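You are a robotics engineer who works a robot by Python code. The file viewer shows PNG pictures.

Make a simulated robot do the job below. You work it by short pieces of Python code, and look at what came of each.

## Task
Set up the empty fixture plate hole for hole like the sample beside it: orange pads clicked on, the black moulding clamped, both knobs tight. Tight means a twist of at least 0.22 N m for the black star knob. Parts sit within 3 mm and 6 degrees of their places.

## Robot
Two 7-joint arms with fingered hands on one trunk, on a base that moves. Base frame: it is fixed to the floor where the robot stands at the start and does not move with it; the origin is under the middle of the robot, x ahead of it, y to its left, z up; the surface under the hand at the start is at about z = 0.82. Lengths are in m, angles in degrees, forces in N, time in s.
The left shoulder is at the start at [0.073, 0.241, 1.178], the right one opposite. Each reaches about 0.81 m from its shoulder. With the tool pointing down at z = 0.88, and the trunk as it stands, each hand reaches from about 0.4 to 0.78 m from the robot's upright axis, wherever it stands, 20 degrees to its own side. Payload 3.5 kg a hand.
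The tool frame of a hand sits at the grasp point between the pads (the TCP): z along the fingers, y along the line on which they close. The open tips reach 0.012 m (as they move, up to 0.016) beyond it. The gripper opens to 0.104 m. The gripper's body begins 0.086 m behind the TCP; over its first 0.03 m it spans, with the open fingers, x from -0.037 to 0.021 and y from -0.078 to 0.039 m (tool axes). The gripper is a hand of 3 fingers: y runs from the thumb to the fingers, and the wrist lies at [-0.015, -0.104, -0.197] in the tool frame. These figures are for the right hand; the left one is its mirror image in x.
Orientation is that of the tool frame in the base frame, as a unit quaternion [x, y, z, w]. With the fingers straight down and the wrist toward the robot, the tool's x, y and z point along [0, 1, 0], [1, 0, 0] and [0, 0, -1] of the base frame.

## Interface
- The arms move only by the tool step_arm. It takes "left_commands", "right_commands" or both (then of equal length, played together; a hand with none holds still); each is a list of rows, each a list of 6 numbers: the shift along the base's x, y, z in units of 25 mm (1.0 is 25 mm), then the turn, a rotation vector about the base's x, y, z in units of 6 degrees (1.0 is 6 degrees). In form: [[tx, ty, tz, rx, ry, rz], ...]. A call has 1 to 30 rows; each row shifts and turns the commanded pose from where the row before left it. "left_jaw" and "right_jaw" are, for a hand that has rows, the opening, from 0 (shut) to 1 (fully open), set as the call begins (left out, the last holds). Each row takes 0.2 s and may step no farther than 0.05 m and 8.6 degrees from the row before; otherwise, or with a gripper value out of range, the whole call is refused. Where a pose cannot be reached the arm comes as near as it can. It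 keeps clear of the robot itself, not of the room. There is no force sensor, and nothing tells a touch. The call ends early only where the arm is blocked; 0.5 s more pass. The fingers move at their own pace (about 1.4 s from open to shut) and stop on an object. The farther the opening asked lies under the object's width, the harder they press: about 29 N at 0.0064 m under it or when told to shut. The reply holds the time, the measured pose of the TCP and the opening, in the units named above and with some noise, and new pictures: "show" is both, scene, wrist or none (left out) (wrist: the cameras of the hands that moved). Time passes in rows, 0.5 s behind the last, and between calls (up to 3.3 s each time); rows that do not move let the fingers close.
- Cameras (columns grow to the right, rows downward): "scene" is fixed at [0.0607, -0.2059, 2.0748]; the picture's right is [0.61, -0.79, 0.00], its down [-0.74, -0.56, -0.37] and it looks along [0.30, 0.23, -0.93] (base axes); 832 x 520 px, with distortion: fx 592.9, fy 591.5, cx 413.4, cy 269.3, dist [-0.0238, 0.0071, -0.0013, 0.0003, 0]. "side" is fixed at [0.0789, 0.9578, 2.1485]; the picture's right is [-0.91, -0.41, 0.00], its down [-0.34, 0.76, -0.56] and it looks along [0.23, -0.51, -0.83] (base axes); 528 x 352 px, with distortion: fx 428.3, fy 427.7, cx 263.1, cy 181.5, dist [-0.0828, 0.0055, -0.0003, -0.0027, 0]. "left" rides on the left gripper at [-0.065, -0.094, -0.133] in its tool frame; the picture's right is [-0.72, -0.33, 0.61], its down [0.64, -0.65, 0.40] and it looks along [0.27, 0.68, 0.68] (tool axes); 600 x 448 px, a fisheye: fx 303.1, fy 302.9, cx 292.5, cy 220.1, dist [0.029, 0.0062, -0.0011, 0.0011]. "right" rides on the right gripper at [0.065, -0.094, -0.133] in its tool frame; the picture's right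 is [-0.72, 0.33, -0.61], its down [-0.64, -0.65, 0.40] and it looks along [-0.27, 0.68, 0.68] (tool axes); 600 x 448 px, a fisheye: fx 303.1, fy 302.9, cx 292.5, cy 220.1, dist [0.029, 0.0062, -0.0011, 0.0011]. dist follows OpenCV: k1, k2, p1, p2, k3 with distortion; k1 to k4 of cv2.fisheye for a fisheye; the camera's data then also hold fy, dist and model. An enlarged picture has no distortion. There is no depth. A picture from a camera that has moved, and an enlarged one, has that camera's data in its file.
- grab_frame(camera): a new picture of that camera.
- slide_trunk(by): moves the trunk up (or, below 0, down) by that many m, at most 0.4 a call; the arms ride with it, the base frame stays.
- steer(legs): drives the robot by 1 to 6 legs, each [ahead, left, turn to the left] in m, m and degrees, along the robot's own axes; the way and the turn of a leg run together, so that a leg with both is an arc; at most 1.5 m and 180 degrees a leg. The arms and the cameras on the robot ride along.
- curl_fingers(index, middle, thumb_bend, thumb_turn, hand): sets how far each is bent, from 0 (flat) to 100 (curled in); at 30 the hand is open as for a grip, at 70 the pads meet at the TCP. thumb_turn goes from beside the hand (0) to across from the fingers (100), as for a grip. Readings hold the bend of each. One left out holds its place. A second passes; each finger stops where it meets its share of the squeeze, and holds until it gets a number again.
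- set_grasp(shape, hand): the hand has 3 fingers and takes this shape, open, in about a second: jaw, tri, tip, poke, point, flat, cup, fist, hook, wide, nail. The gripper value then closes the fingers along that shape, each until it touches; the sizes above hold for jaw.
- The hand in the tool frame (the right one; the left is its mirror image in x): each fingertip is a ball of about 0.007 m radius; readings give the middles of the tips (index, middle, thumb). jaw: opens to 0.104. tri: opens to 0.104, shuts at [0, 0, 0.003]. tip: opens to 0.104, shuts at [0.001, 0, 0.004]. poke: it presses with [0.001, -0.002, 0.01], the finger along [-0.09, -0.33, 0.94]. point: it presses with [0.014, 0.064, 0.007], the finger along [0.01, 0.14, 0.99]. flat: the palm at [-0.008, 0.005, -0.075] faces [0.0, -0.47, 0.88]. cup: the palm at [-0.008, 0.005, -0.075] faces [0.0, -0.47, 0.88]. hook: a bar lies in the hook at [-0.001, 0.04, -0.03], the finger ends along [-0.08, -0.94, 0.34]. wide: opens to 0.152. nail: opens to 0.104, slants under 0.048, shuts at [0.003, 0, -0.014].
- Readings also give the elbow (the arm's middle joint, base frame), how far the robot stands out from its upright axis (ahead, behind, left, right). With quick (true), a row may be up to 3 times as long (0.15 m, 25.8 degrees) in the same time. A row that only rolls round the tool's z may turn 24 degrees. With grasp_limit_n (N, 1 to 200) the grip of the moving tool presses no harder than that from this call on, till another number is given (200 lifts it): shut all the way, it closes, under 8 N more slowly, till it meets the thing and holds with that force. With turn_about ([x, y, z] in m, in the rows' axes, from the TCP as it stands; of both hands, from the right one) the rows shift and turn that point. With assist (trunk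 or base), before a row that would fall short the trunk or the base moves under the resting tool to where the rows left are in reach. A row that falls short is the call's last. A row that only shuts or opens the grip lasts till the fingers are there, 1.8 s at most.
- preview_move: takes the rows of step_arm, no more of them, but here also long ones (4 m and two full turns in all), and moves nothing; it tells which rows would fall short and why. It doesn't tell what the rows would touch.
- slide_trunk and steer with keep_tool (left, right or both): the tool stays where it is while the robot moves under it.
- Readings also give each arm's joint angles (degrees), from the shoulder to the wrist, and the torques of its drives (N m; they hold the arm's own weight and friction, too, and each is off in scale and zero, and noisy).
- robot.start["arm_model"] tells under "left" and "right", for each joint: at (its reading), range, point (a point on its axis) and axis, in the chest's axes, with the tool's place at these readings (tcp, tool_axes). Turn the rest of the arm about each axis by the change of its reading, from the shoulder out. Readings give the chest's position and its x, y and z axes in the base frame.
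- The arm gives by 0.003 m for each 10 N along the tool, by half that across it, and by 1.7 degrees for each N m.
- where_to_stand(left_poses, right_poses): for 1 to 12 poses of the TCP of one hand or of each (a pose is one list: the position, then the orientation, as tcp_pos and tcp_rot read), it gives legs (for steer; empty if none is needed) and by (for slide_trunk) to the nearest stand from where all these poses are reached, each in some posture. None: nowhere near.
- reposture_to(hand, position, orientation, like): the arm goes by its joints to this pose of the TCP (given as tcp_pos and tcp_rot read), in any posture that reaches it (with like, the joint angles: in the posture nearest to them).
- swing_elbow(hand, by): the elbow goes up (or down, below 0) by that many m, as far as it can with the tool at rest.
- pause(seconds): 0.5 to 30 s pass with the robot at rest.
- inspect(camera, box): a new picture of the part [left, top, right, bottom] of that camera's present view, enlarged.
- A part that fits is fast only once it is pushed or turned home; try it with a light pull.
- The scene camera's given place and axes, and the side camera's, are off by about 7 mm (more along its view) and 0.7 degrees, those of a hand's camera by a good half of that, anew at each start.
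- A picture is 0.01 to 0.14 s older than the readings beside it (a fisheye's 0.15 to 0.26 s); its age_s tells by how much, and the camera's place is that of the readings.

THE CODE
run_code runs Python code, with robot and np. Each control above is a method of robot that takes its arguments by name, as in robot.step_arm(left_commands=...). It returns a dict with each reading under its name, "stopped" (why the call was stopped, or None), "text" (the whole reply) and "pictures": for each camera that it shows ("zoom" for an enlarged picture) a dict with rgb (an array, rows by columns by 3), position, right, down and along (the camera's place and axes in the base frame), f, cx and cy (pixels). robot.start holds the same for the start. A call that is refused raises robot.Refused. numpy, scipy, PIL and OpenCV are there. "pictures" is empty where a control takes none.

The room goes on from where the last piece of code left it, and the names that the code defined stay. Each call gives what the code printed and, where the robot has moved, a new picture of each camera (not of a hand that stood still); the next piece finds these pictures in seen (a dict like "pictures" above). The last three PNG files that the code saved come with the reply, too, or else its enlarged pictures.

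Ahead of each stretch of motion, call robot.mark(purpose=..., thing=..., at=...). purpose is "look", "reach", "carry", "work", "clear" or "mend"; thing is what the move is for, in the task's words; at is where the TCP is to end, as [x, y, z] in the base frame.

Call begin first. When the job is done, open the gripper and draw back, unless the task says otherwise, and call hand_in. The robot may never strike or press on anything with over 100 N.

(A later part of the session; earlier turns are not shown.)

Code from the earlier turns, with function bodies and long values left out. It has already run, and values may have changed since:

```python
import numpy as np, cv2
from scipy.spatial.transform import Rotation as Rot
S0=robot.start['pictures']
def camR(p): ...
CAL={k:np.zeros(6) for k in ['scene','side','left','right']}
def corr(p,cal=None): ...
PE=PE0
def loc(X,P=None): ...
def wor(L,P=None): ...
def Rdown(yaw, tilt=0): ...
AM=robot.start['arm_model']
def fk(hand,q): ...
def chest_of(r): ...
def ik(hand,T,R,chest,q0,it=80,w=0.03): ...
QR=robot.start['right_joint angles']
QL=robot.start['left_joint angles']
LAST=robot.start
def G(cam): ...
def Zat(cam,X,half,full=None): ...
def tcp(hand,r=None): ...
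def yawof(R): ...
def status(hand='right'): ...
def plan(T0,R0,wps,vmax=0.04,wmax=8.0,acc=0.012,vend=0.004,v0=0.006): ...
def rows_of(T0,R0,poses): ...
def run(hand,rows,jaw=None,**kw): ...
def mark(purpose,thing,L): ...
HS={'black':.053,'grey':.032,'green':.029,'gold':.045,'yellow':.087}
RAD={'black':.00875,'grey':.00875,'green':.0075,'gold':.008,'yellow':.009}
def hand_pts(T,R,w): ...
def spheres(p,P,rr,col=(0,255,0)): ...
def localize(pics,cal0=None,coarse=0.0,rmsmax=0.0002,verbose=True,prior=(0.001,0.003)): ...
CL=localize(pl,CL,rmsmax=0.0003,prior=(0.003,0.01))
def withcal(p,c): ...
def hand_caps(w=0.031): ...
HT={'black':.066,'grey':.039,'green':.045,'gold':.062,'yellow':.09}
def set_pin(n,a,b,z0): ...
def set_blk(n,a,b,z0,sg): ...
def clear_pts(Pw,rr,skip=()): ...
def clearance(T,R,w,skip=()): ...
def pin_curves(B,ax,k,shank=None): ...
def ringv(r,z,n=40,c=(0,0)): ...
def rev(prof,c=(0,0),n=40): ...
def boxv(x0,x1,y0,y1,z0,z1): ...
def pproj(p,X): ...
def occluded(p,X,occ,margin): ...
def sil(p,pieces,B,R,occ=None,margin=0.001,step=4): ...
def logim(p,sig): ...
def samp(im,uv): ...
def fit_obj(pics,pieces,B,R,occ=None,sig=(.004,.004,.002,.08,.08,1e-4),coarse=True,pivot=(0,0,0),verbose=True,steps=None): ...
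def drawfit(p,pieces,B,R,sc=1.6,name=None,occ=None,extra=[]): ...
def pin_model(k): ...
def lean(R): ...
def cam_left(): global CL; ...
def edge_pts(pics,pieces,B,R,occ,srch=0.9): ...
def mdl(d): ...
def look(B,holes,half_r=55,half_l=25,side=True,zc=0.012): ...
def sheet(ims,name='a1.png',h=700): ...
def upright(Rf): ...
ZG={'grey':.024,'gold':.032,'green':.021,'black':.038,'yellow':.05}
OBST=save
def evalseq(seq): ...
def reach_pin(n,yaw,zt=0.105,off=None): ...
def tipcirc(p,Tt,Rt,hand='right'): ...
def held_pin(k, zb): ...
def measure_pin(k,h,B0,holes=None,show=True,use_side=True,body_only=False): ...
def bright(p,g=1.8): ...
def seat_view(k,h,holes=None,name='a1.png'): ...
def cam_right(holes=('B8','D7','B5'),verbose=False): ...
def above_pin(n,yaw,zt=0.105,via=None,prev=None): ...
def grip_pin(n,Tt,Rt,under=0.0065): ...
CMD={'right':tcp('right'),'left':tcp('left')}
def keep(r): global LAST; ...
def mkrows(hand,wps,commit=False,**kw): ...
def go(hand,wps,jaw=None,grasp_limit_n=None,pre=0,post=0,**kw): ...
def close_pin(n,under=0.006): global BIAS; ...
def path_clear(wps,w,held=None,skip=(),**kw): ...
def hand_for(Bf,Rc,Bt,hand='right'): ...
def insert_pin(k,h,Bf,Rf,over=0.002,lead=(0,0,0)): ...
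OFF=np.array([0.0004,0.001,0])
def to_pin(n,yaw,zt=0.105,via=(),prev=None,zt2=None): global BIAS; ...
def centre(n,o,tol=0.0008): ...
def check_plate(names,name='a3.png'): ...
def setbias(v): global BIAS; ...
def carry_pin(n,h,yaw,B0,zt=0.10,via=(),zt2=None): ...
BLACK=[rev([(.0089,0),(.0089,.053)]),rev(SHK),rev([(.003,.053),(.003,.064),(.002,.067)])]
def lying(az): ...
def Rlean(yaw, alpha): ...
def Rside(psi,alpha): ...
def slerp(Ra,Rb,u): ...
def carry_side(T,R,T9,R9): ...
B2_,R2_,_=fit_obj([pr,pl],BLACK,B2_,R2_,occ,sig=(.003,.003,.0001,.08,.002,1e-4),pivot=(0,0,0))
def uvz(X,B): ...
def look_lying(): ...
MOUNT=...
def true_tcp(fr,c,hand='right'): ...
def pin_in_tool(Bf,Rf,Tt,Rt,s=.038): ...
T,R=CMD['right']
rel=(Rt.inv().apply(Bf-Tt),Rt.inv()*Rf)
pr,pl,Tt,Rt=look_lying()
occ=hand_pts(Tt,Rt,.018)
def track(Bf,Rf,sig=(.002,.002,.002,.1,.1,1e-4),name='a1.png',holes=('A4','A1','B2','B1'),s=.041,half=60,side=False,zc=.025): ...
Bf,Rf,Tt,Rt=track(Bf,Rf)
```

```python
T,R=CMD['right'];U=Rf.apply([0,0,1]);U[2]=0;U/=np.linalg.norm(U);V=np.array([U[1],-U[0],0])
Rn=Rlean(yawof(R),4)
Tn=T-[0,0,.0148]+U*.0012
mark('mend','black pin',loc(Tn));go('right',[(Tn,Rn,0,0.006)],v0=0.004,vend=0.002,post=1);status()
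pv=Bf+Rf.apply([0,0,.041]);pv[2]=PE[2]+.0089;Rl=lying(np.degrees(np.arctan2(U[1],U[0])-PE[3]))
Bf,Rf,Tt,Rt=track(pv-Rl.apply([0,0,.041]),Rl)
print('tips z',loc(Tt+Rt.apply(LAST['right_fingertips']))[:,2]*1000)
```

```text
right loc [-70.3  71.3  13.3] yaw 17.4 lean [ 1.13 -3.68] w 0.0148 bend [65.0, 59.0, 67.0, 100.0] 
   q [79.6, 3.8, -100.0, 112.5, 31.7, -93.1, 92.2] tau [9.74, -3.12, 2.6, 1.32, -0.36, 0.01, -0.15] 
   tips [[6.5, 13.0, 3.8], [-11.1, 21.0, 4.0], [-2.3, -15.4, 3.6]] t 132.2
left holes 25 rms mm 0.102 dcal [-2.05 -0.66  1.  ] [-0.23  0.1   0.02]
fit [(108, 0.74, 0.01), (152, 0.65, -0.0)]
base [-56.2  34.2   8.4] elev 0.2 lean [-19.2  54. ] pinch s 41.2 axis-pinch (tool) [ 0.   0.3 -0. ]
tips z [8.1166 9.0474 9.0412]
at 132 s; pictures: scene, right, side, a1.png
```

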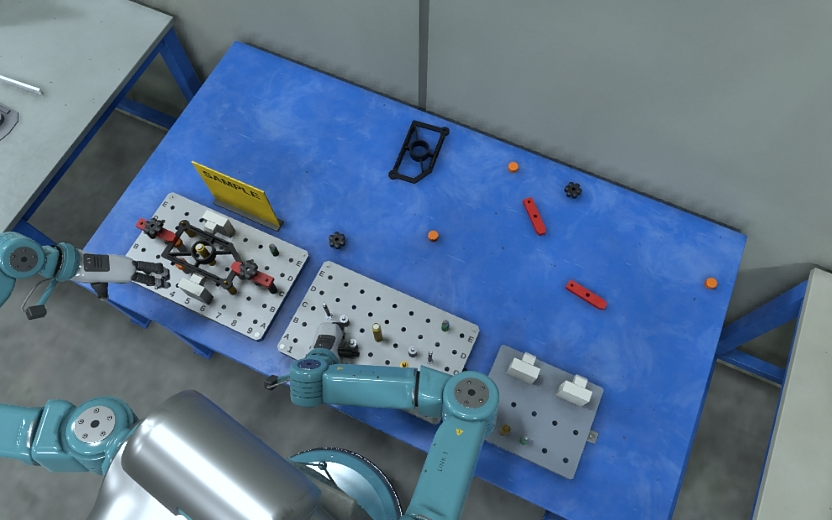

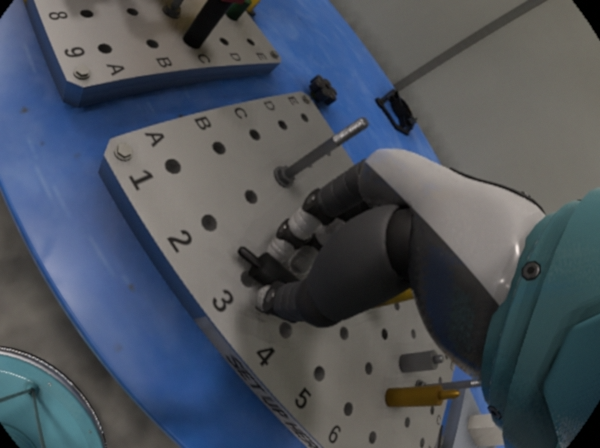

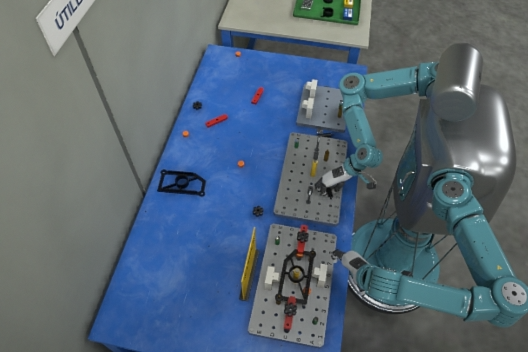

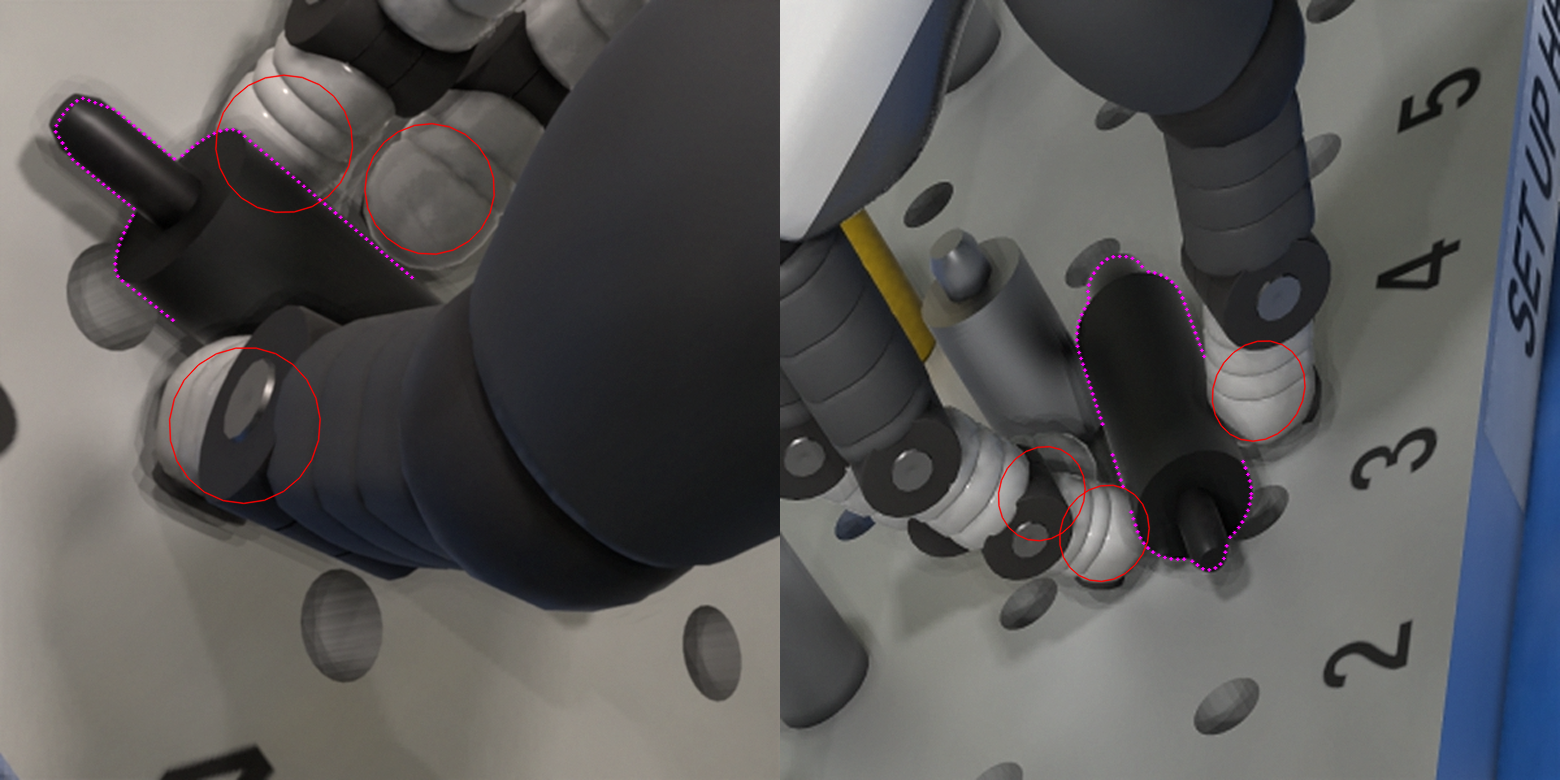

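```python
print(Bf,Rf.as_rotvec() if hasattr(Rf,'as_rotvec') else Rf)
print(CMD)
```

```text
zoom (cam, box, name=None, sc=1)
least_squares (fun, x0, jac='2-point', bounds=(-inf, inf), method='trf', ftol=1e-08, xtol=1e-08, gtol=1e-08, x_scale=None, loss='linear', f_scale=1.0, diff_step=None, tr_solver=None, tr_options=None, jac_sparsity=None, max_nfev=None, verbose=0, args=(), kwargs=None, callback=None, workers=None)
camR (p)
norm_xy (p, uv)
ray (p, uv)
onz (p, uv, z)
proj (p, X)
tri (obs)
map_coordinates (input, coordinates, output=None, order=3, mode='constant', cval=0.0, prefilter=True)
gaussian_filter (input, sigma, order=0, output=None, mode='reflect', cval=0.0, truncate=4.0, *, radius=None, axes=None)
plate_pt (P, name, dz=0)
gray (p)
circle_pts (C, r, n=36)
find_hole (p, C, r=0.005, search=0.004, thr=4)
Z (cam, box)
corr (p, cal=None)
add_holes (p, plates=('E', 'S'), search=0.004, rmsmax=0.00012, verbose=True)
show_tips (cam, r, hand, name, half=0.09)
tips_world (r, hand)
bundle (verbose=True)
loc (X, P=None)
wor (L, P=None)
px (uv, sc)
T2 (n, pa, a, sa, pb, b, sb, P=None)
hl (name)
draw (p, curves, sc=2, name=None, crop=None)
circ (L, r, z, P=None)
rect (a0, a1, b0, b1, z, P=None)
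Rdown (yaw, tilt=0)
pose (L, yaw, tilt=0)
fk (hand, q)
chest_of (r)
ik (hand, T, R, chest, q0, it=80, w=0.03)
chest_at (a, b, head, dz=0)
scan (hand, L, ch, yaws, tilt=0)
keep (r)
leg_to (a, b, head)
G (cam)
Zat (cam, X, half, full=None)
tcp (hand, r=None)
yawof (R)
status (hand='right')
plan (T0, R0, wps, vmax=0.04, wmax=8.0, acc=0.012, vend=0.004, v0=0.006)
rows_of (T0, R0, poses)
mkrows (hand, wps, commit=False, **kw)
run (hand, rows, jaw=None, **kw)
go (hand, wps, jaw=None, grasp_limit_n=None, pre=0, post=0, **kw)
mark (purpose, thing, L)
resample (rows, N)
tcp_for (L, R, off)
overlay_tips (hand, p)
kind (n)
rack_curves ()
hand_caps (w=0.031)
hand_pts (T, R, w)
spheres (p, P, rr, col=(0, 255, 0))
localize (pics, cal0=None, coarse=0.0, rmsmax=0.0002, verbose=True, prior=(0.001, 0.003))
withcal (p, c)
set_pin (n, a, b, z0)
set_blk (n, a, b, z0, sg)
clear_pts (Pw, rr, skip=())
clearance (T, R, w, skip=())
pin_curves (B, ax, k, shank=None)
ringv (r, z, n=40, c=(0, 0))
rev (prof, c=(0, 0), n=40)
boxv (x0, x1, y0, y1, z0, z1)
pproj (p, X)
occluded (p, X, occ, margin)
sil (p, pieces, B, R, occ=None, margin=0.001, step=4)
logim (p, sig)
samp (im, uv)
fit_obj (pics, pieces, B, R, occ=None, sig=(0.004, 0.004, 0.002, 0.08, 0.08, 0.0001), coarse=True, pivot=(0, 0, 0), verbose=True, steps=None)
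drawfit (p, pieces, B, R, sc=1.6, name=None, occ=None, extra=[])
pin_model (k)
lean (R)
cam_left ()
edge_pts (pics, pieces, B, R, occ, srch=0.9)
mdl (d)
warp (X, d)
f (x)
look (B, holes, half_r=55, half_l=25, side=True, zc=0.012)
sheet (ims, name='a1.png', h=700)
upright (Rf)
hand_for (Bf, Rc, Bt, hand='right')
evalseq (seq)
path_clear (wps, w, held=None, skip=(), **kw)
reach_pin (n, yaw, zt=0.105, off=None)
true_tcp (fr, c, hand='right')
tipcirc (p, Tt, Rt, hand='right')
held_pin (k, zb)
measure_pin (k, h, B0, holes=None, show=True, use_side=True, body_only=False)
insert_pin (k, h, Bf, Rf, over=0.002, lead=(0, 0, 0))
bright (p, g=1.8)
seat_view (k, h, holes=None, name='a1.png')
cam_right (holes=('B8', 'D7', 'B5'), verbose=False)
above_pin (n, yaw, zt=0.105, via=None, prev=None)
grip_pin (n, Tt, Rt, under=0.0065)
carry_pin (n, h, yaw, B0, zt=0.1, via=(), zt2=None)
close_pin (n, under=0.006)
to_pin (n, yaw, zt=0.105, via=(), prev=None, zt2=None)
centre (n, o, tol=0.0008)
check_plate (names, name='a3.png')
setbias (v)
lying (az)
Rlean (yaw, alpha)
Rside (psi, alpha)
slerp (Ra, Rb, u)
carry_side (T, R, T9, R9)
uvz (X, B)
look_lying ()
pin_in_tool (Bf, Rf, Tt, Rt, s=0.038)
[0.207  0.0767 0.8486] [-1.6038  0.8888  1.6105]
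{'right': (array([0.1857, 0.111 , 0.851 ]), Rotation.from_matrix(array([[-0.4948,  0.8683,  0.0346],
                            [ 0.8662,  0.496 , -0.0606],
                            [-0.0698, -0.    , -0.9976]]))), 'left': (array([0.0285, 0.4519, 1.0106]), Rotation.from_matrix(array([[ 0.6093,  0.793 , -0.0009],
                            [ 0.793 , -0.6093,  0.0018],
                            [ 0.0009, -0.0018, -1.    ]])))}
at 132 s; pictures: none, as the robot has not moved
```

```python
Bf,Rf,Tt,Rt=track(Bf,Rf)
print(status())
print(RAD,HS,HT,ZG,BIAS,OFF)
print({k:np.round(v,4) if not isinstance(v,(list,tuple)) else None for k,v in OBST.items()} if isinstance(OBST,dict) else OBST)
print(LAST['text'])
```

```text
left holes 24 rms mm 0.103 dcal [-2.03 -0.66  0.97] [-0.24  0.1   0.02]
fit [(105, 0.74, 0.02), (153, 0.65, 0.0)]
base [-56.2  34.2   8.5] elev 0.2 lean [-19.2  54. ] pinch s 41.2 axis-pinch (tool) [ 0.   0.3 -0.1]
right loc [-70.3  71.3  13.3] yaw 17.4 lean [ 1.13 -3.68] w 0.0148 bend [65.0, 59.0, 67.0, 100.0] 
   q [79.6, 3.8, -100.0, 112.5, 31.7, -93.1, 92.2] tau [9.74, -3.12, 2.6, 1.32, -0.36, 0.01, -0.15] 
   tips [[6.5, 13.0, 3.8], [-11.1, 21.0, 4.0], [-2.3, -15.4, 3.6]] t 132.2
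None
{'black': 0.0089, 'grey': 0.0089, 'green': 0.008, 'gold': 0.0085, 'yellow': 0.009} {'black': 0.053, 'grey': 0.032, 'green': 0.0265, 'gold': 0.045, 'yellow': 0.084} {'black': 0.066, 'grey': 0.039, 'green': 0.045, 'gold': 0.062, 'yellow': 0.09} {'grey': 0.024, 'gold': 0.032, 'green': 0.02, 'black': 0.038, 'yellow': 0.058} [0.0015 0.0003 0.    ] [0.0004 0.001  0.    ]
{'gold2': None, 'green2': None, 'blk1': None, 'blk2': None, 'studC2': None, 'studC8': None, 'grey2': None, 'green1': None, 'grey1': None, 'yellow': None, 'gold1': None, 'grey3': None}
clock: 132.2
left_tcp_pos: [0.0283, 0.4517, 1.0106]
left_tcp_rot: [0.897, 0.442, 0.0, -0.001]
left_gripper_width: 0.1035
left_shape: jaw
left_bend: [30.0, 30.0, 30.0, 97.0]
left_fingertips: [[-0.0057, 0.0582, 0.0029], [0.0112, 0.0585, 0.0038], [-0.0004, -0.0587, 0.0019]]
left_joint angles: [83.8, 116.5, -75.0, 120.9, 124.8, -63.3, -52.4]
left_joint torques: [1.58, 3.54, 6.11, -1.13, 0.46, 0.38, 0.08]
left_elbow: [-0.3156, 0.4635, 1.2129]
right_tcp_pos: [0.1852, 0.1099, 0.8535]
right_tcp_rot: [0.501, 0.865, -0.017, 0.029]
right_gripper_width: 0.0148
right_shape: fingers
right_bend: [65.0, 59.0, 67.0, 100.0]
right_fingertips: [[0.0065, 0.013, 0.0038], [-0.0111, 0.021, 0.004], [-0.0023, -0.0154, 0.0036]]
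right_joint angles: [79.6, 3.8, -100.0, 112.5, 31.7, -93.1, 92.2]
right_joint torques: [9.74, -3.12, 2.6, 1.32, -0.36, 0.01, -0.15]
right_elbow: [0.2303, -0.1881, 1.0734]
right joints allow a turn about the tool's z of: [90.0, -190.0]
trunk travel left (down, up): [-0.275, 0.479]
robot x, y, heading: [-0.174, -0.0406, 12.7]
stands out: [0.444, 0.24, 0.593, 0.301]
chest position: [-0.1201, -0.0281, 1.1812]
chest axes: [[0.9651, 0.2158, -0.1482], [-0.2182, 0.9759, 0.0001], [0.1446, 0.0322, 0.989]]
at 132 s; pictures: a1.png
```

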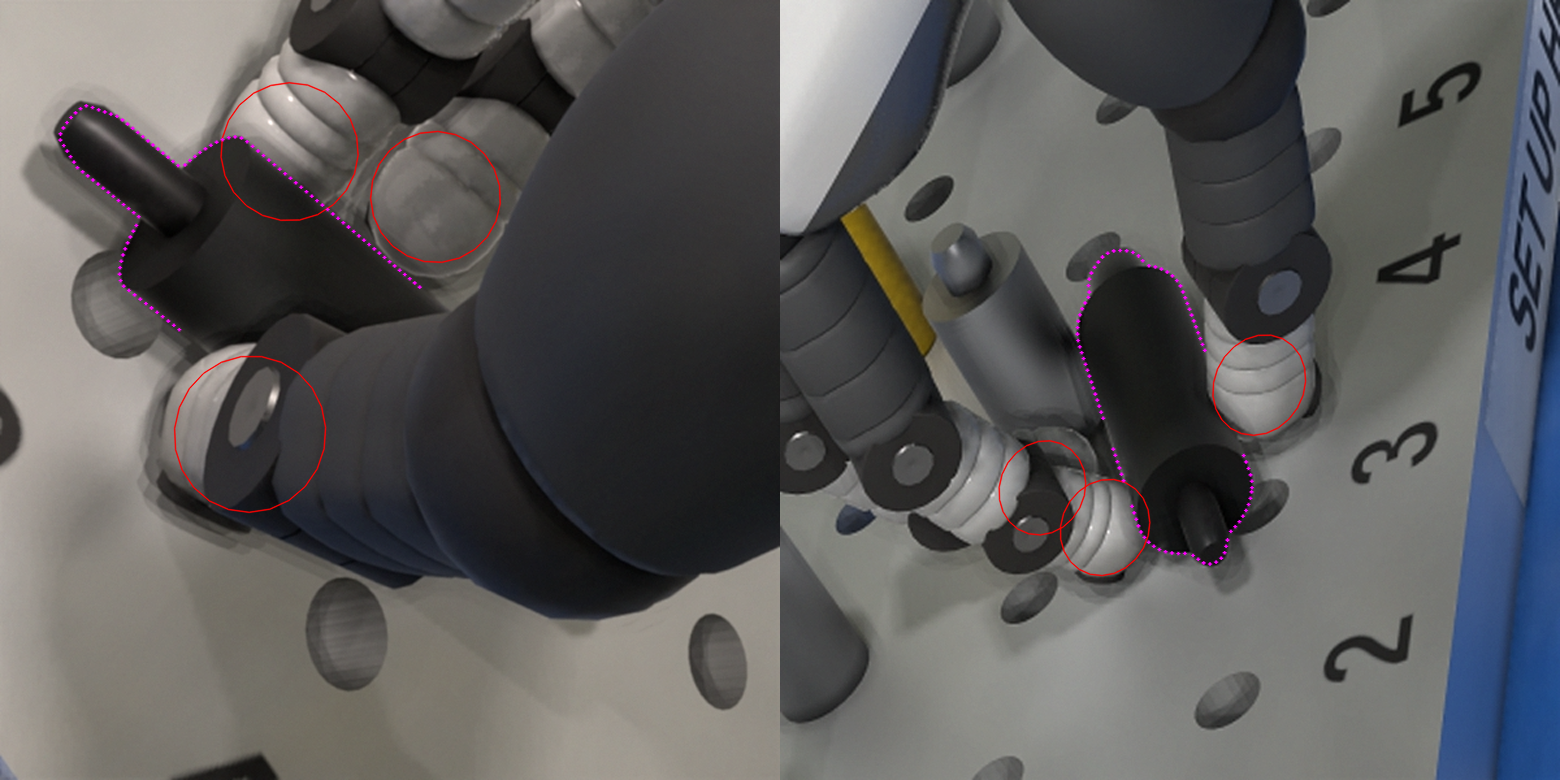

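```python
T,R=CMD['right'];print(loc(T)*1000)
mark('mend','black pin',[-.070,.071,.078])
R1=slerp(R,Rdown(17.4),0.6)
go('right',[(T+[0,0,.030],R1,0,0.010)],v0=0.004,post=1);status()
# guess
Tt,Rt=tcp('right');tp=np.array(LAST['right_fingertips']);mid=Tt+Rt.apply((tp[0]+tp[2])/2)
h=loc(mid)[2]-.004;el=np.degrees(np.arcsin(np.clip(h/.057,-1,1)));print('elev guess',el)
Rg=lying(109.5)*Rot.from_euler('y',-el,degrees=True);Bg=mid-Rg.apply([0,0,.041])
Bf,Rf,Tt,Rt=track(Bg,Rg,sig=(.003,.003,.003,.15,.15,1e-4))
```

```text
[-69.5404  72.2631  10.8   ]
right loc [-69.8  72.   40.7] yaw 17.8 lean [ 0.4 -1.6] w 0.0148 bend [65.0, 54.0, 68.0, 100.0] 
   q [81.8, 5.5, -96.7, 115.9, 34.7, -93.5, 92.1] tau [11.16, -3.15, 3.45, 1.32, -0.78, -0.2, -0.11] 
   tips [[7.7, 13.0, 4.0], [-10.8, 26.9, 5.2], [-2.2, -14.3, 5.4]] t 133.7
elev guess 34.06983821351453
left holes 30 rms mm 0.096 dcal [-2.23 -0.87  1.32] [-0.24  0.12  0.02]
fit [(84, 0.8, -0.01), (86, 0.71, -0.04)]
base [-56.6  43.3  11.5] elev 35.3 lean [-19.5  42.5] pinch s 41.2 axis-pinch (tool) [ 0.4 -0.6  0.6]
at 134 s; pictures: scene, right, side, a1.png
```

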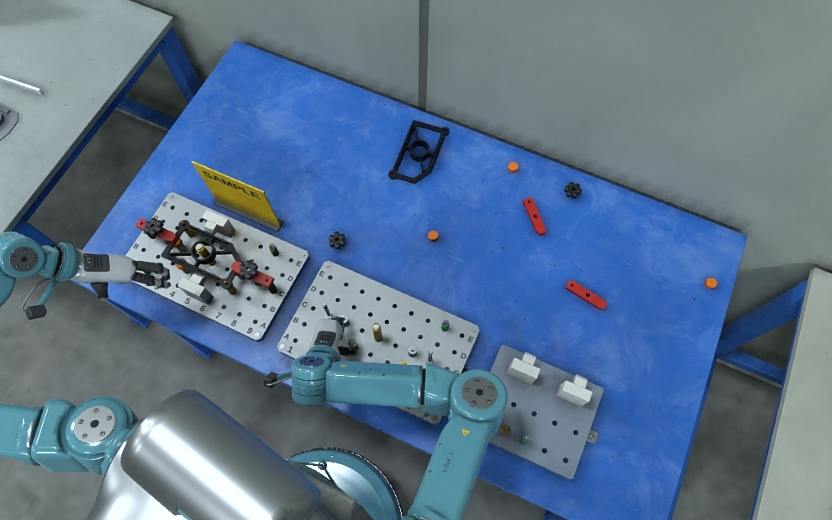

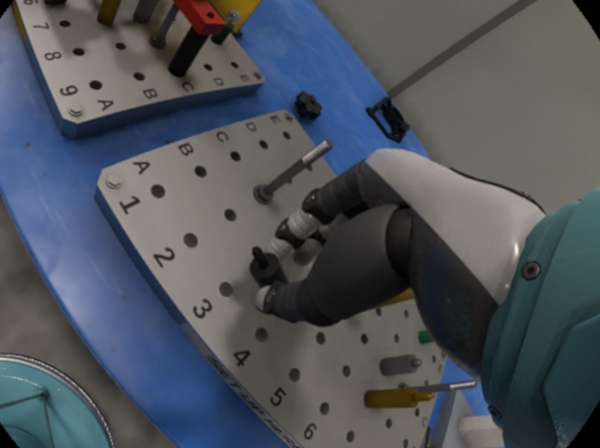

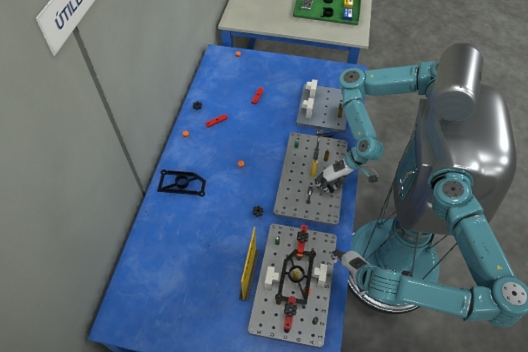

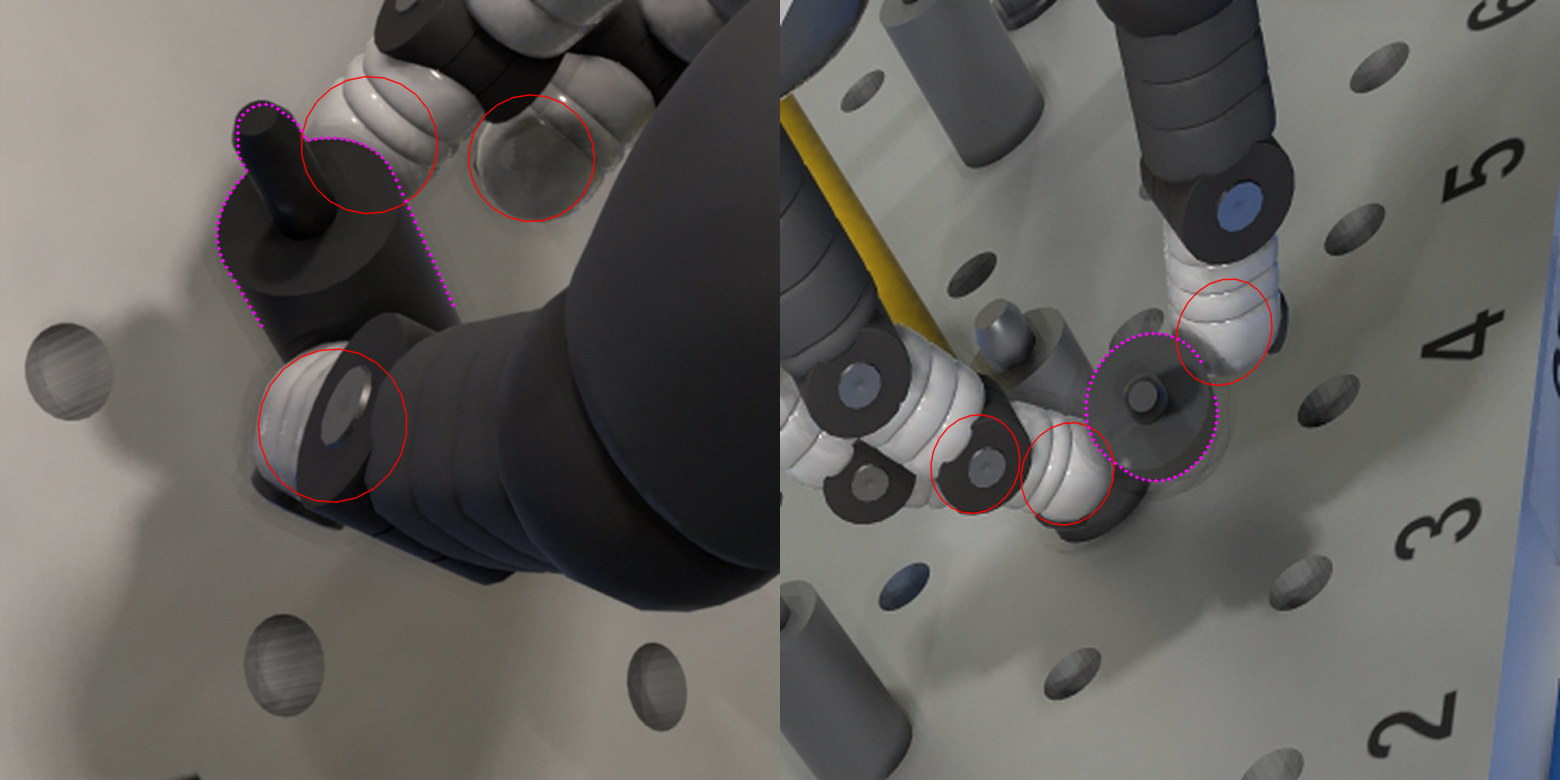

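```python
T,R=CMD['right']
go('right',[(T+[0,0,.027],Rdown(17.4),0,0.010)],v0=0.006,post=1);status()
Tt,Rt=tcp('right');tp=np.array(LAST['right_fingertips']);mid=Tt+Rt.apply((tp[0]+tp[2])/2)
Rg=lying(114)*Rot.from_euler('y',-80,degrees=True);Bg=mid-Rg.apply([0,0,.041])
Bf,Rf,Tt,Rt=track(Bg,Rg,sig=(.003,.003,.003,.2,.2,1e-4))
```

```text
right loc [-69.4  71.2  67.5] yaw 17.7 lean [-0.16 -0.01] w 0.0075 bend [70.0, 54.0, 69.0, 100.0] 
   q [83.4, 6.6, -92.9, 118.2, 37.7, -94.8, 91.3] tau [11.45, -3.3, 3.65, 1.33, -0.55, -0.11, -0.12] 
   tips [[7.9, 8.9, 3.3], [-10.6, 27.6, 3.9], [-1.5, -11.3, 3.9]] t 134.8
left holes 31 rms mm 0.096 dcal [-2.07 -1.01  1.08] [-0.23  0.1   0.03]
fit [(18, 0.17, -0.0), (70, 0.32, 0.05)]
base [-46.5  53.7  25.6] elev 60.8 lean [-11.9  25.3] pinch s 46.7 axis-pinch (tool) [-3.6 14.  -3.1]
at 135 s; pictures: scene, right, side, a1.png
```

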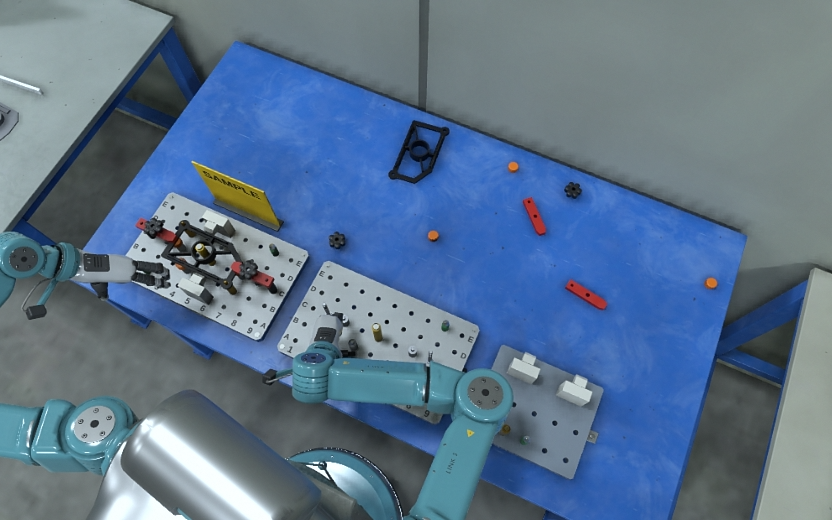

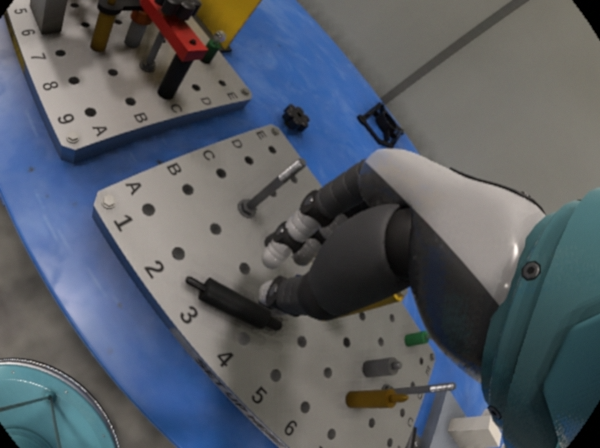

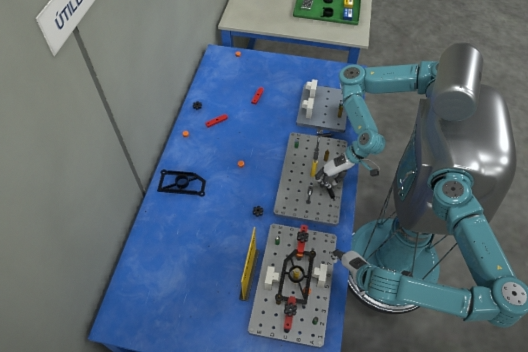

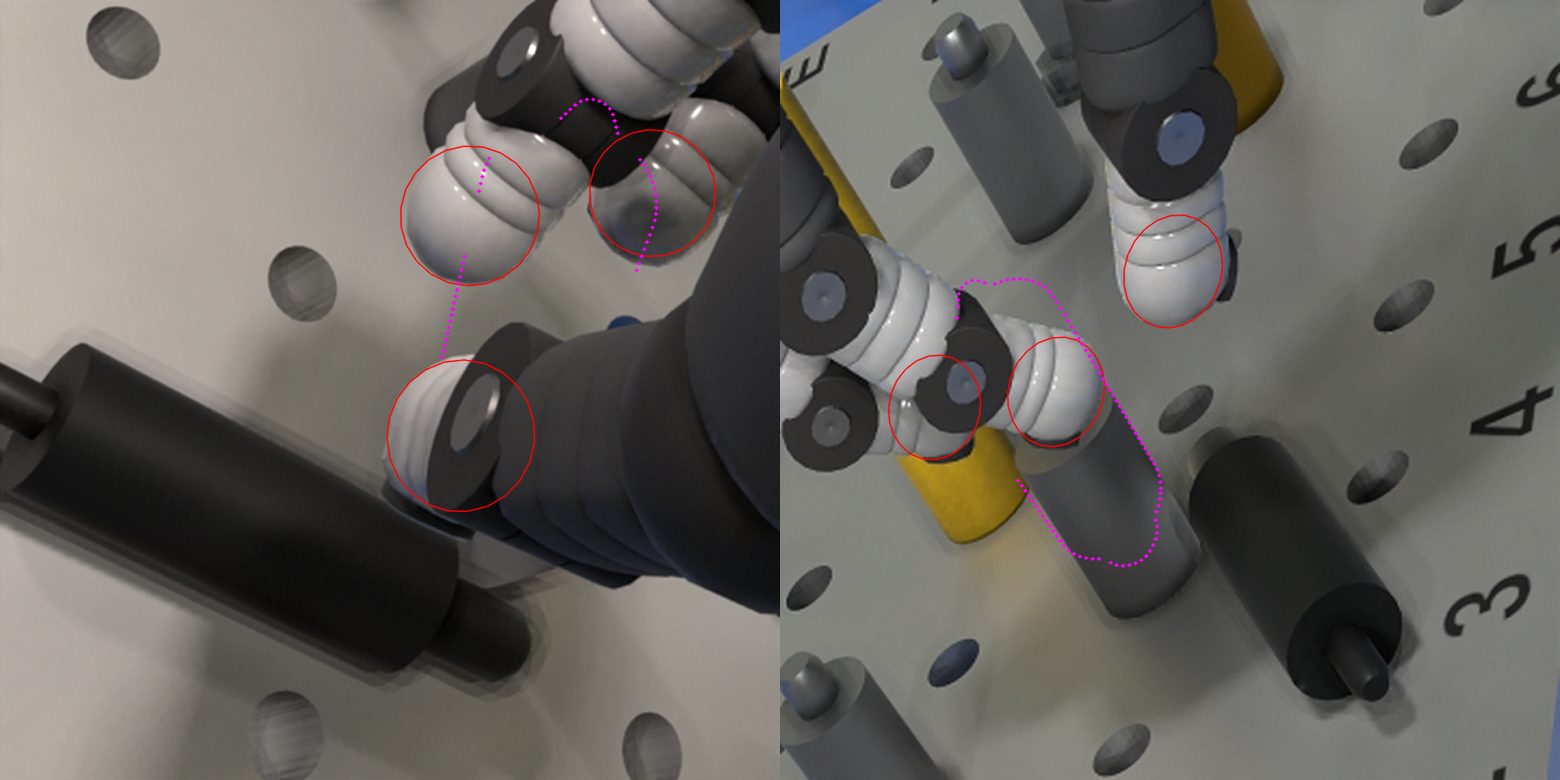

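```python
fr,c,Tt,Rt=cam_right(('A4','A1','B2','B1'));fl=cam_left()
Bg=wor([-.068,.050,.0089]);Rg=lying(115)
C=Bg+Rg.apply([0,0,.025])
pr=withcal(Zat('right',C,75,fr),c);pl=withcal(Zat('left',C,35,fl),CL);ps=[pr,pl,withcal(Zat('side',C,44),CAL['side'])]
occ=hand_pts(Tt,Rt,.008)
Bf,Rf,_=fit_obj(ps,BLACK,Bg,Rg,occ,sig=(.008,.008,.0005,.2,.01,1e-4),pivot=(0,0,.025))
Bf,Rf,_=fit_obj(ps,BLACK,Bf,Rf,occ,sig=(.002,.002,.0005,.05,.01,1e-4),pivot=(0,0,.025))
def azof(R):
    z=R.apply([0,0,1]);return np.degrees(np.arctan2(z[1],z[0])-PE[3])
print(loc(Bf)*1000,azof(Rf),Rf.apply([0,0,1])[2])
sheet([drawfit(bright(p,1.4),BLACK,Bf,Rf,1.3,None,occ) for p in ps[:2]],'a1.png',h=780)
print(AM['left']['range'],AM['right']['range'],MOUNT['left'][0],QL,QR)
for hand in('left','right'):
    print(hand,loc(fk(hand,LAST[hand+'_joint angles'])[2]@chest_of(LAST)[1].T+chest_of(LAST)[0]) if False else [ (loc(p)*1000).round(0) for p in fk(hand,LAST[hand+'_joint angles'])[2]@chest_of(LAST)[1].T+chest_of(LAST)[0]])
```

```text
left holes 31 rms mm 0.097 dcal [-2.09 -1.01  1.08] [-0.23  0.11  0.03]
fit [(221, 0.71, 0.11), (162, 0.85, -0.02), (64, 0.03, -0.26)]
fit [(226, 0.7, 0.11), (162, 0.84, -0.01), (64, 0.03, -0.26)]
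[-60.701   42.1716   9.2836] 117.15636339659032 0.01251423888897149
[[-66.0, 170.0], [-23.0, 147.0], [-147.0, 147.0], [2.0, 144.0], [-164.0, 164.0], [-115.0, 115.0], [-172.0, 172.0]] [[-66.0, 170.0], [-23.0, 147.0], [-147.0, 147.0], [2.0, 144.0], [-164.0, 164.0], [-115.0, 115.0], [-172.0, 172.0]] [-0.065  -0.0946 -0.133 ] [93.1, 31.6, -67.3, 122.3, 58.2, -105.8, 78.9] [55.4, 55.6, -36.7, 121.4, 49.0, -89.6, 45.8]
left [array([-379.,  176.,  339.]), array([-379.,  243.,  339.]), array([-418.,  324.,  349.]), array([-484.,  525.,  374.]), array([-392.,  546.,  374.]), array([-204.,  530.,  368.]), array([-182.,  504.,  324.])]
right [array([-378., -171.,  339.]), array([-378., -238.,  339.]), array([-291., -248.,  315.]), array([ -86., -243.,  259.]), array([ -93., -150.,  256.]), array([-163.,   26.,  266.]), array([-132.,   36.,  222.])]
at 135 s; pictures: a1.png
```

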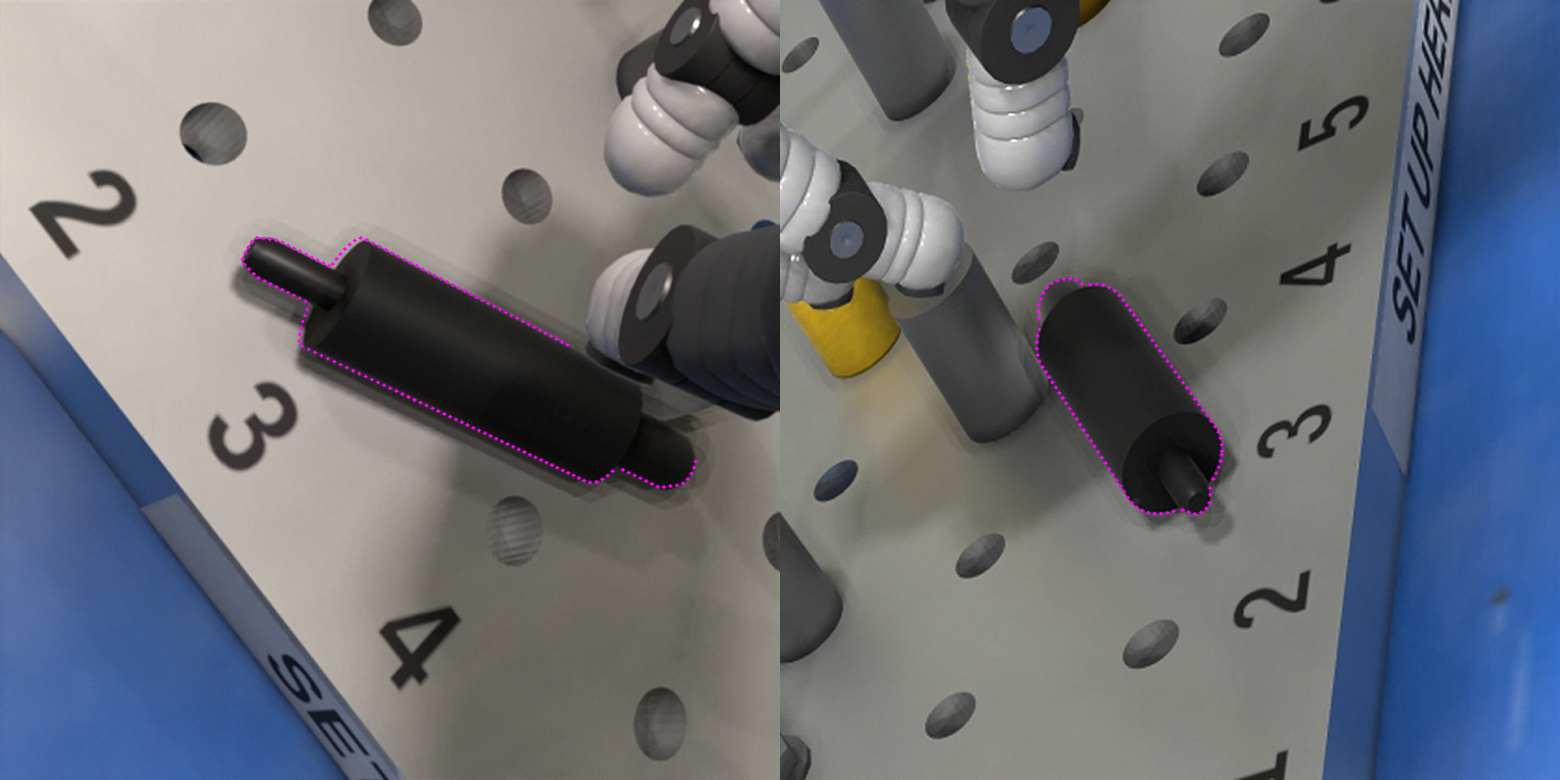

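```python
B2,R2p=Bf.copy(),Rf
def ldir(az): a=np.radians(az)+PE[3];return np.array([np.cos(a),np.sin(a),0])
def Raxial(hand,az,alpha,phi=20.5):
    # middle finger low; az: direction of the pin's top end
    e=ldir(az);al=np.radians(alpha);ph=np.radians(phi);up=np.array([0,0,1.])
    sg=1 if hand=='left' else -1
    n=ldir(az-90*sg);u=np.array([sg*np.sin(ph),np.cos(ph),0]);w=np.array([sg*np.cos(ph),-np.sin(ph),0])
    A=np.array([u,w,[0,0,1]]).T;Bm=np.array([n,e*np.cos(al)-up*np.sin(al),-up*np.cos(al)-e*np.sin(al)]).T
    M=Bm@A.T;assert np.linalg.det(M)>0.99;return Rot.from_matrix(M)
PL=np.array([.00575,-.0005,.004])  # midpoint thumb-middle, left hand
ch=chest_of(LAST)
for al in (55,62,70):
    R=Raxial('left',117.2,al);T=B2+ldir(117.2)*.039;T[2]=PE[2]+.007;T=T-R.apply(PL)
    for dz in (0,.1):
        q,e,m,pts=ik('left',T,R.as_matrix(),(ch[0]+[0,0,dz],ch[1]),LAST['left_joint angles'],it=150)
        print(al,dz,q.round(0),'err %.4f margin %.0f'%(e,m),[(loc(p)*1000).round(0).tolist() for p in pts[[3,5,6]]])
    T0,R0=CMD['left']
    print(robot.preview_move(left_commands=rows_of(T0,R0,[(T+[0,0,.08],R),(T,R)]))['text'][:400])
```

```text
55 0 [ 22.  53. -75. 132. 132.  50. -42.] err 0.0000 margin 12 [[-324.0, 467.0, 143.0], [-249.0, 204.0, 85.0], [-202.0, 180.0, 70.0]]
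55 0.1 [  3.  41. -58. 110. 110.  32. -31.] err 0.0000 margin 34 [[-386.0, 422.0, 194.0], [-249.0, 204.0, 85.0], [-202.0, 180.0, 70.0]]
left hand would fall short: row 1, 2 (row 1: joint 4 at its end (1 is at the shoulder); short by 0.198 m and 41.0 degrees; another posture of the arm reaches the last pose; with assist the robot looks for a place from which the rows are in reach)
left fingertips at the last pose, as now bent (base frame): [[0.226, 0.133, 0.873], [0.226, 0.144, 0.86], [0.126, 0.086, 0.835]]
62 0 [ 12.  51. -66. 128. 119.  42. -31.] err 0.0000 margin 16 [[-354.0, 463.0, 131.0], [-253.0, 211.0, 62.0], [-205.0, 186.0, 51.0]]
62 0.1 [ -1.  38. -53. 105.  88.  28.  -8.] err 0.0000 margin 39 [[-403.0, 411.0, 188.0], [-253.0, 211.0, 62.0], [-205.0, 186.0, 51.0]]
left hand would fall short: row 1, 2 (row 1: joint 4 at its end (1 is at the shoulder); short by 0.178 m and 39.0 degrees; another posture of the arm reaches the last pose; with assist the robot looks for a place from which the rows are in reach)
left fingertips at the last pose, as now bent (base frame): [[0.224, 0.136, 0.875], [0.225, 0.145, 0.861], [0.127, 0.085, 0.834]]
70 0 [  3.  48. -57. 122. 100.  35. -14.] err 0.0000 margin 22 [[-385.0, 450.0, 117.0], [-256.0, 216.0, 33.0], [-208.0, 190.0, 29.0]]
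70 0.1 [  5.  39. -62.  98.  74.  38.  14.] err 0.0000 margin 46 [[-381.0, 413.0, 188.0], [-256.0, 216.0, 33.0], [-208.0, 190.0, 29.0]]
left hand would fall short: row 1 (row 1: joint 4 at its end (1 is at the shoulder); short by 0.137 m and 32.0 degrees; another posture of the arm reaches the last pose; with assist the robot looks for a place from which the rows are in reach)
left fingertips at the last pose, as now bent (base frame): [[0.221, 0.139, 0.876], [0.224, 0.147, 0.861], [0.128, 0.083, 0.833]]
at 135 s; pictures: scene, side
```

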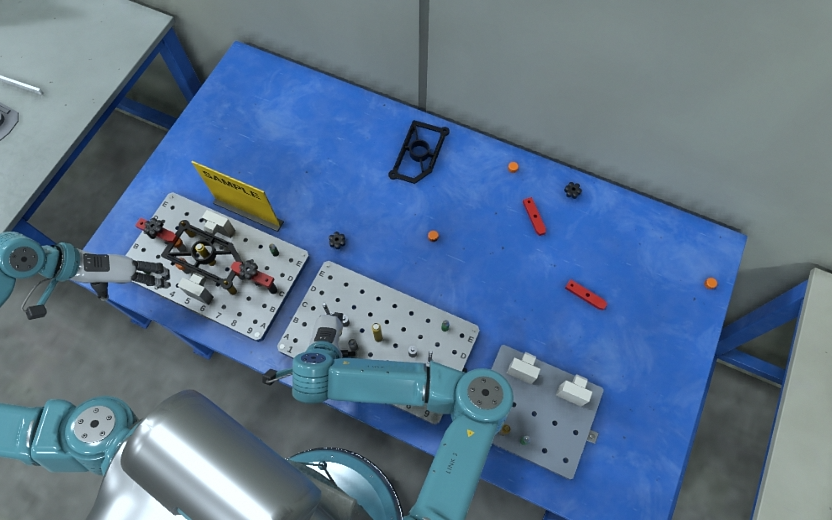

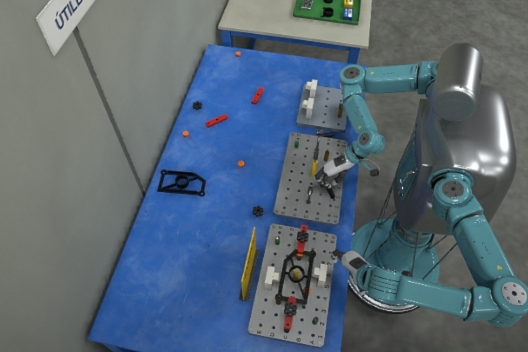

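```python
PR=PL*[-1,1,1]
def axial_pose(hand,B,az,al,s=.039,h=.007,z0=0):
    R=Raxial(hand,az,al);T=np.array(B)+ldir(az)*s;T[2]=PE[2]+z0+h
    return T-R.apply(PL if hand=='left' else PR),R
tests=[('left',)+axial_pose('left',B2,117.2,70),('left',wor([0,.16,.04]),Rdown(0)),('left',wor([-.06,.16,.12]),Rdown(0)),
 ('right',wor([.03,-.203,-.008]),Rdown(-20)),('right',wor([-.07,-.203,-.008]),Rdown(-20)),
 ('right',)+axial_pose('right',wor([-.085,-.203,0]),185,65,z0=-.02),('right',wor([0,-.16,.04]),Rdown(20)),
 ('right',wor([-.07,-.315,.03]),Rdown(35)),('right',wor([.04,.08,.03]),Rdown(75)),('right',wor([-.08,.12,.02]),Rdown(35)),
 ('right',wor([.055,-.305,.045]),Rdown(90)),('right',wor([.055,-.415,.045]),Rdown(90)),('right',wor([.055,-.305,.045]),Rdown(-90)),('right',wor([-.08,-.02,.045]),Rdown(90)),('right',wor([.08,.02,.045]),Rdown(90)),('right',wor([.08,.02,.15]),Rdown(90))]
c0=chest_of(LAST)
for a,b,dz in [(-.53,0,0),(-.57,0,0),(-.60,0,0),(-.57,-.05,0),(-.6,-.06,0),(-.57,-.05,.05)]:
    ch=(c0[0]+wor([a,b,0])-wor([-.45,0,0])+[0,0,dz],c0[1]);out=[]
    for hand,T,R in tests:
        best=-1
        for q0 in ([QL,[3,48,-57,122,100,35,-14]] if hand=='left' else [QR,[3,48,-57,122,100,35,-14]]):
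            q,e,m,pts=ik(hand,T,R.as_matrix(),ch,q0,it=60)
            if e<.002:best=max(best,m)
        out.append('%3d'%best)
    print(a,b,dz,' '.join(out))
```

```text
-0.53 0 0  30  32  15  30  20  26  33  29  25  26  26  -1  10  44  15  21
-0.57 0 0  36  41  24  34  25  30  44  38  13  25  -1  -1   7  49  -1  -1
-0.6 0 0  42  43  31  37  27  32  49  45  -1  23  -1  -1  16  45  -1  -1
-0.57 -0.05 0  36  41  22  31  20  29  45  34  -1  16  -1  -1   6  41  -1  -1
-0.6 -0.06 0  42  47  30  35  23  27  47  41  -1  12  -1  -1   9  36  -1  -1
-0.57 -0.05 0.05  48  45  24  36  24  28  49  38  -1  14  -1  -1  11  40  -1  -1
at 135 s; pictures: none, as the robot has not moved
```

```python
def track_ik(hand,poses,ch,q0,show=True):
    q=np.array(q0,float);out=[]
    for T,R in poses:
        q,e,m,pts=ik(hand,T,R.as_matrix(),ch,q,it=25);out.append((e,m,q.copy(),pts))
    if show:print(hand,'maxerr %.4f'%max(o[0] for o in out),'margins',[int(o[1]) for o in out],'qend',q.round(0))
    return out
def hpts(hand,T,R,w,body=True):
    P=[];rr=[]
    for a,b,r in hand_caps(w):
        for u in np.linspace(0,1,6):P.append(a+(b-a)*u);rr.append(r)
    if body:
        for p,r in [([-.015,-.07,-.154],.04),([-.015,-.104,-.197],.05),([-.035,-.075,-.088],.003),([-.035,-.03,-.088],.003),([-.035,.03,-.088],.003),([.019,-.075,-.088],.003),([.019,.03,-.088],.003)]:P.append(np.array(p));rr.append(r)
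    P=np.array(P)*([-1,1,1] if hand=='left' else 1)
    return T+R.apply(P),np.array(rr)
def locs(P):
    c,s=np.cos(PE[3]),np.sin(PE[3]);d=np.atleast_2d(P)-PE[:3];return np.c_[c*d[:,0]+s*d[:,1],-s*d[:,0]+c*d[:,1],d[:,2]]
BOX={'table':(-.167,.6,-.72,.72,-.06,-.02),'plate':(-.11,.11,-.19,.19,-.02,0),'rack':(-.1,.1,-.475,-.245,-.02,-.002),'brk':(-.012,.012,-.245,-.225,-.02,-.008),'splate':(-.115,.115,.215,.61,-.02,0),'sparts':(-.095,.095,.235,.59,0,.09)}
def clear_env(P,rr,skip=()):
    L=locs(P);best=(1,None)
    for n,b in BOX.items():
        if n in skip:continue
        lo=np.array(b[0::2]);hi=np.array(b[1::2]);d=np.maximum(lo-L,L-hi)
        dist=np.where((d>0).any(1),np.linalg.norm(np.maximum(d,0),axis=1),d.max(1))-rr
        i=dist.argmin();best=min(best,(dist[i],n+':%d'%i),key=lambda c:c[0])
    return best
def pathinfo(hand,poses,w,skip=(),held=None):
    o=[];e=[];h=[]
    for T,R in poses:
        P,rr=hpts(hand,T,R,w);o.append(clear_pts(P,rr,skip));e.append(clear_env(P,rr,skip))
        if held is not None:
            Q=T+R.apply(held[0]);h.append(min(clear_pts(Q,held[1],skip),clear_env(Q,held[1],skip),key=lambda c:c[0]))
    for nm,x in (('parts',o),('env',e),('held',h)):
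        if x:print(nm,[int(round(c[0]*1000)) for c in x],min(x,key=lambda c:c[0])[1])
Tg,Rg=axial_pose('left',B2,117.2,68)
back=.10;sh=wor([-back,0,0])-wor([0,0,0]);ch=(c0[0]+sh,c0[1])
T0,R0=CMD['left'];T0=T0+sh
pre=Tg-Rg.apply([0,0,.04])+[0,0,.006]
wps=[(wor([-.17,.25,.07]),slerp(R0,Rg,.75),.08),(pre,Rg,0,.03)]
ps=plan(T0,R0,wps);o=track_ik('left',ps,ch,LAST['left_joint angles']);pathinfo('left',ps,.06)
ps=plan(pre,Rg,[(Tg,Rg,0,.01)]);o=track_ik('left',ps,ch,o[-1][2]);pathinfo('left',ps,.025)
P,rr=hpts('left',Tg,Rg,.025);L=locs(P);print([(i,int(round((L[i,2]-rr[i])*1000))) for i in range(len(P)) if L[i,2]-rr[i]<.006 and L[i,0]+rr[i]>-.11])
R1=Rdown(3);wps=[(Tg+[0,0,.03],Rg,.015,.012),(wor([-.075,.15,.085]),slerp(Rg,R1,.7),.04),(wor([0,.16,.07]),R1,0,.025)]
ps=plan(Tg,Rg,wps);o=track_ik('left',ps,ch,o[-1][2]);hp=held_pin('black',.043);hp=(hp[0]*[-1,1,1],hp[1]);pathinfo('left',ps,.014,held=hp)
```

```text
left maxerr 0.1588 margins [22, 21, 20, 19, 18, 16, 15, 9, 0, 0, 0, 17, 19, 21, 24, 25] qend [ 33.  56. -76. 119. 116.  39.  -8.]
parts [351, 338, 318, 296, 275, 254, 232, 210, 186, 159, 133, 109, 87, 67, 53, 46] studC2
env [132, 123, 111, 96, 82, 67, 53, 39, 25, 12, 0, -5, 4, 14, 18, 20] sparts:30
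left maxerr 0.0000 margins [26, 28, 29, 31, 32] qend [ 27.  46. -67. 112. 116.  34. -15.]
parts [53, 49, 42, 34, 28] grey1
env [14, 10, 5, 1, -3] plate:36
[(18, 1), (19, 3), (20, 5), (36, -3), (37, -2), (38, -1), (39, 0), (40, 1), (41, 1), (42, -1), (43, 1), (44, 3)]
left maxerr 0.3425 margins [30, 27, 23, 18, 5, 0, 0, 0, 0, 0, 0, 0, 0, 0] qend [ 154.  -14. -147.  126.  164.   19.   25.]
parts [29, 31, 39, 40, 40, 41, 44, 46, 42, 33, 23, 20, 23, 26] studC2
env [9, 21, 32, 38, 37, 39, 48, 56, 54, 53, 52, 52, 51, 51] plate:36
held [-2, 2, 2, 8, 19, 20, 22, 25, 25, 23, 18, 14, 11, 10] plate:0
at 135 s; pictures: none, as the robot has not moved
```

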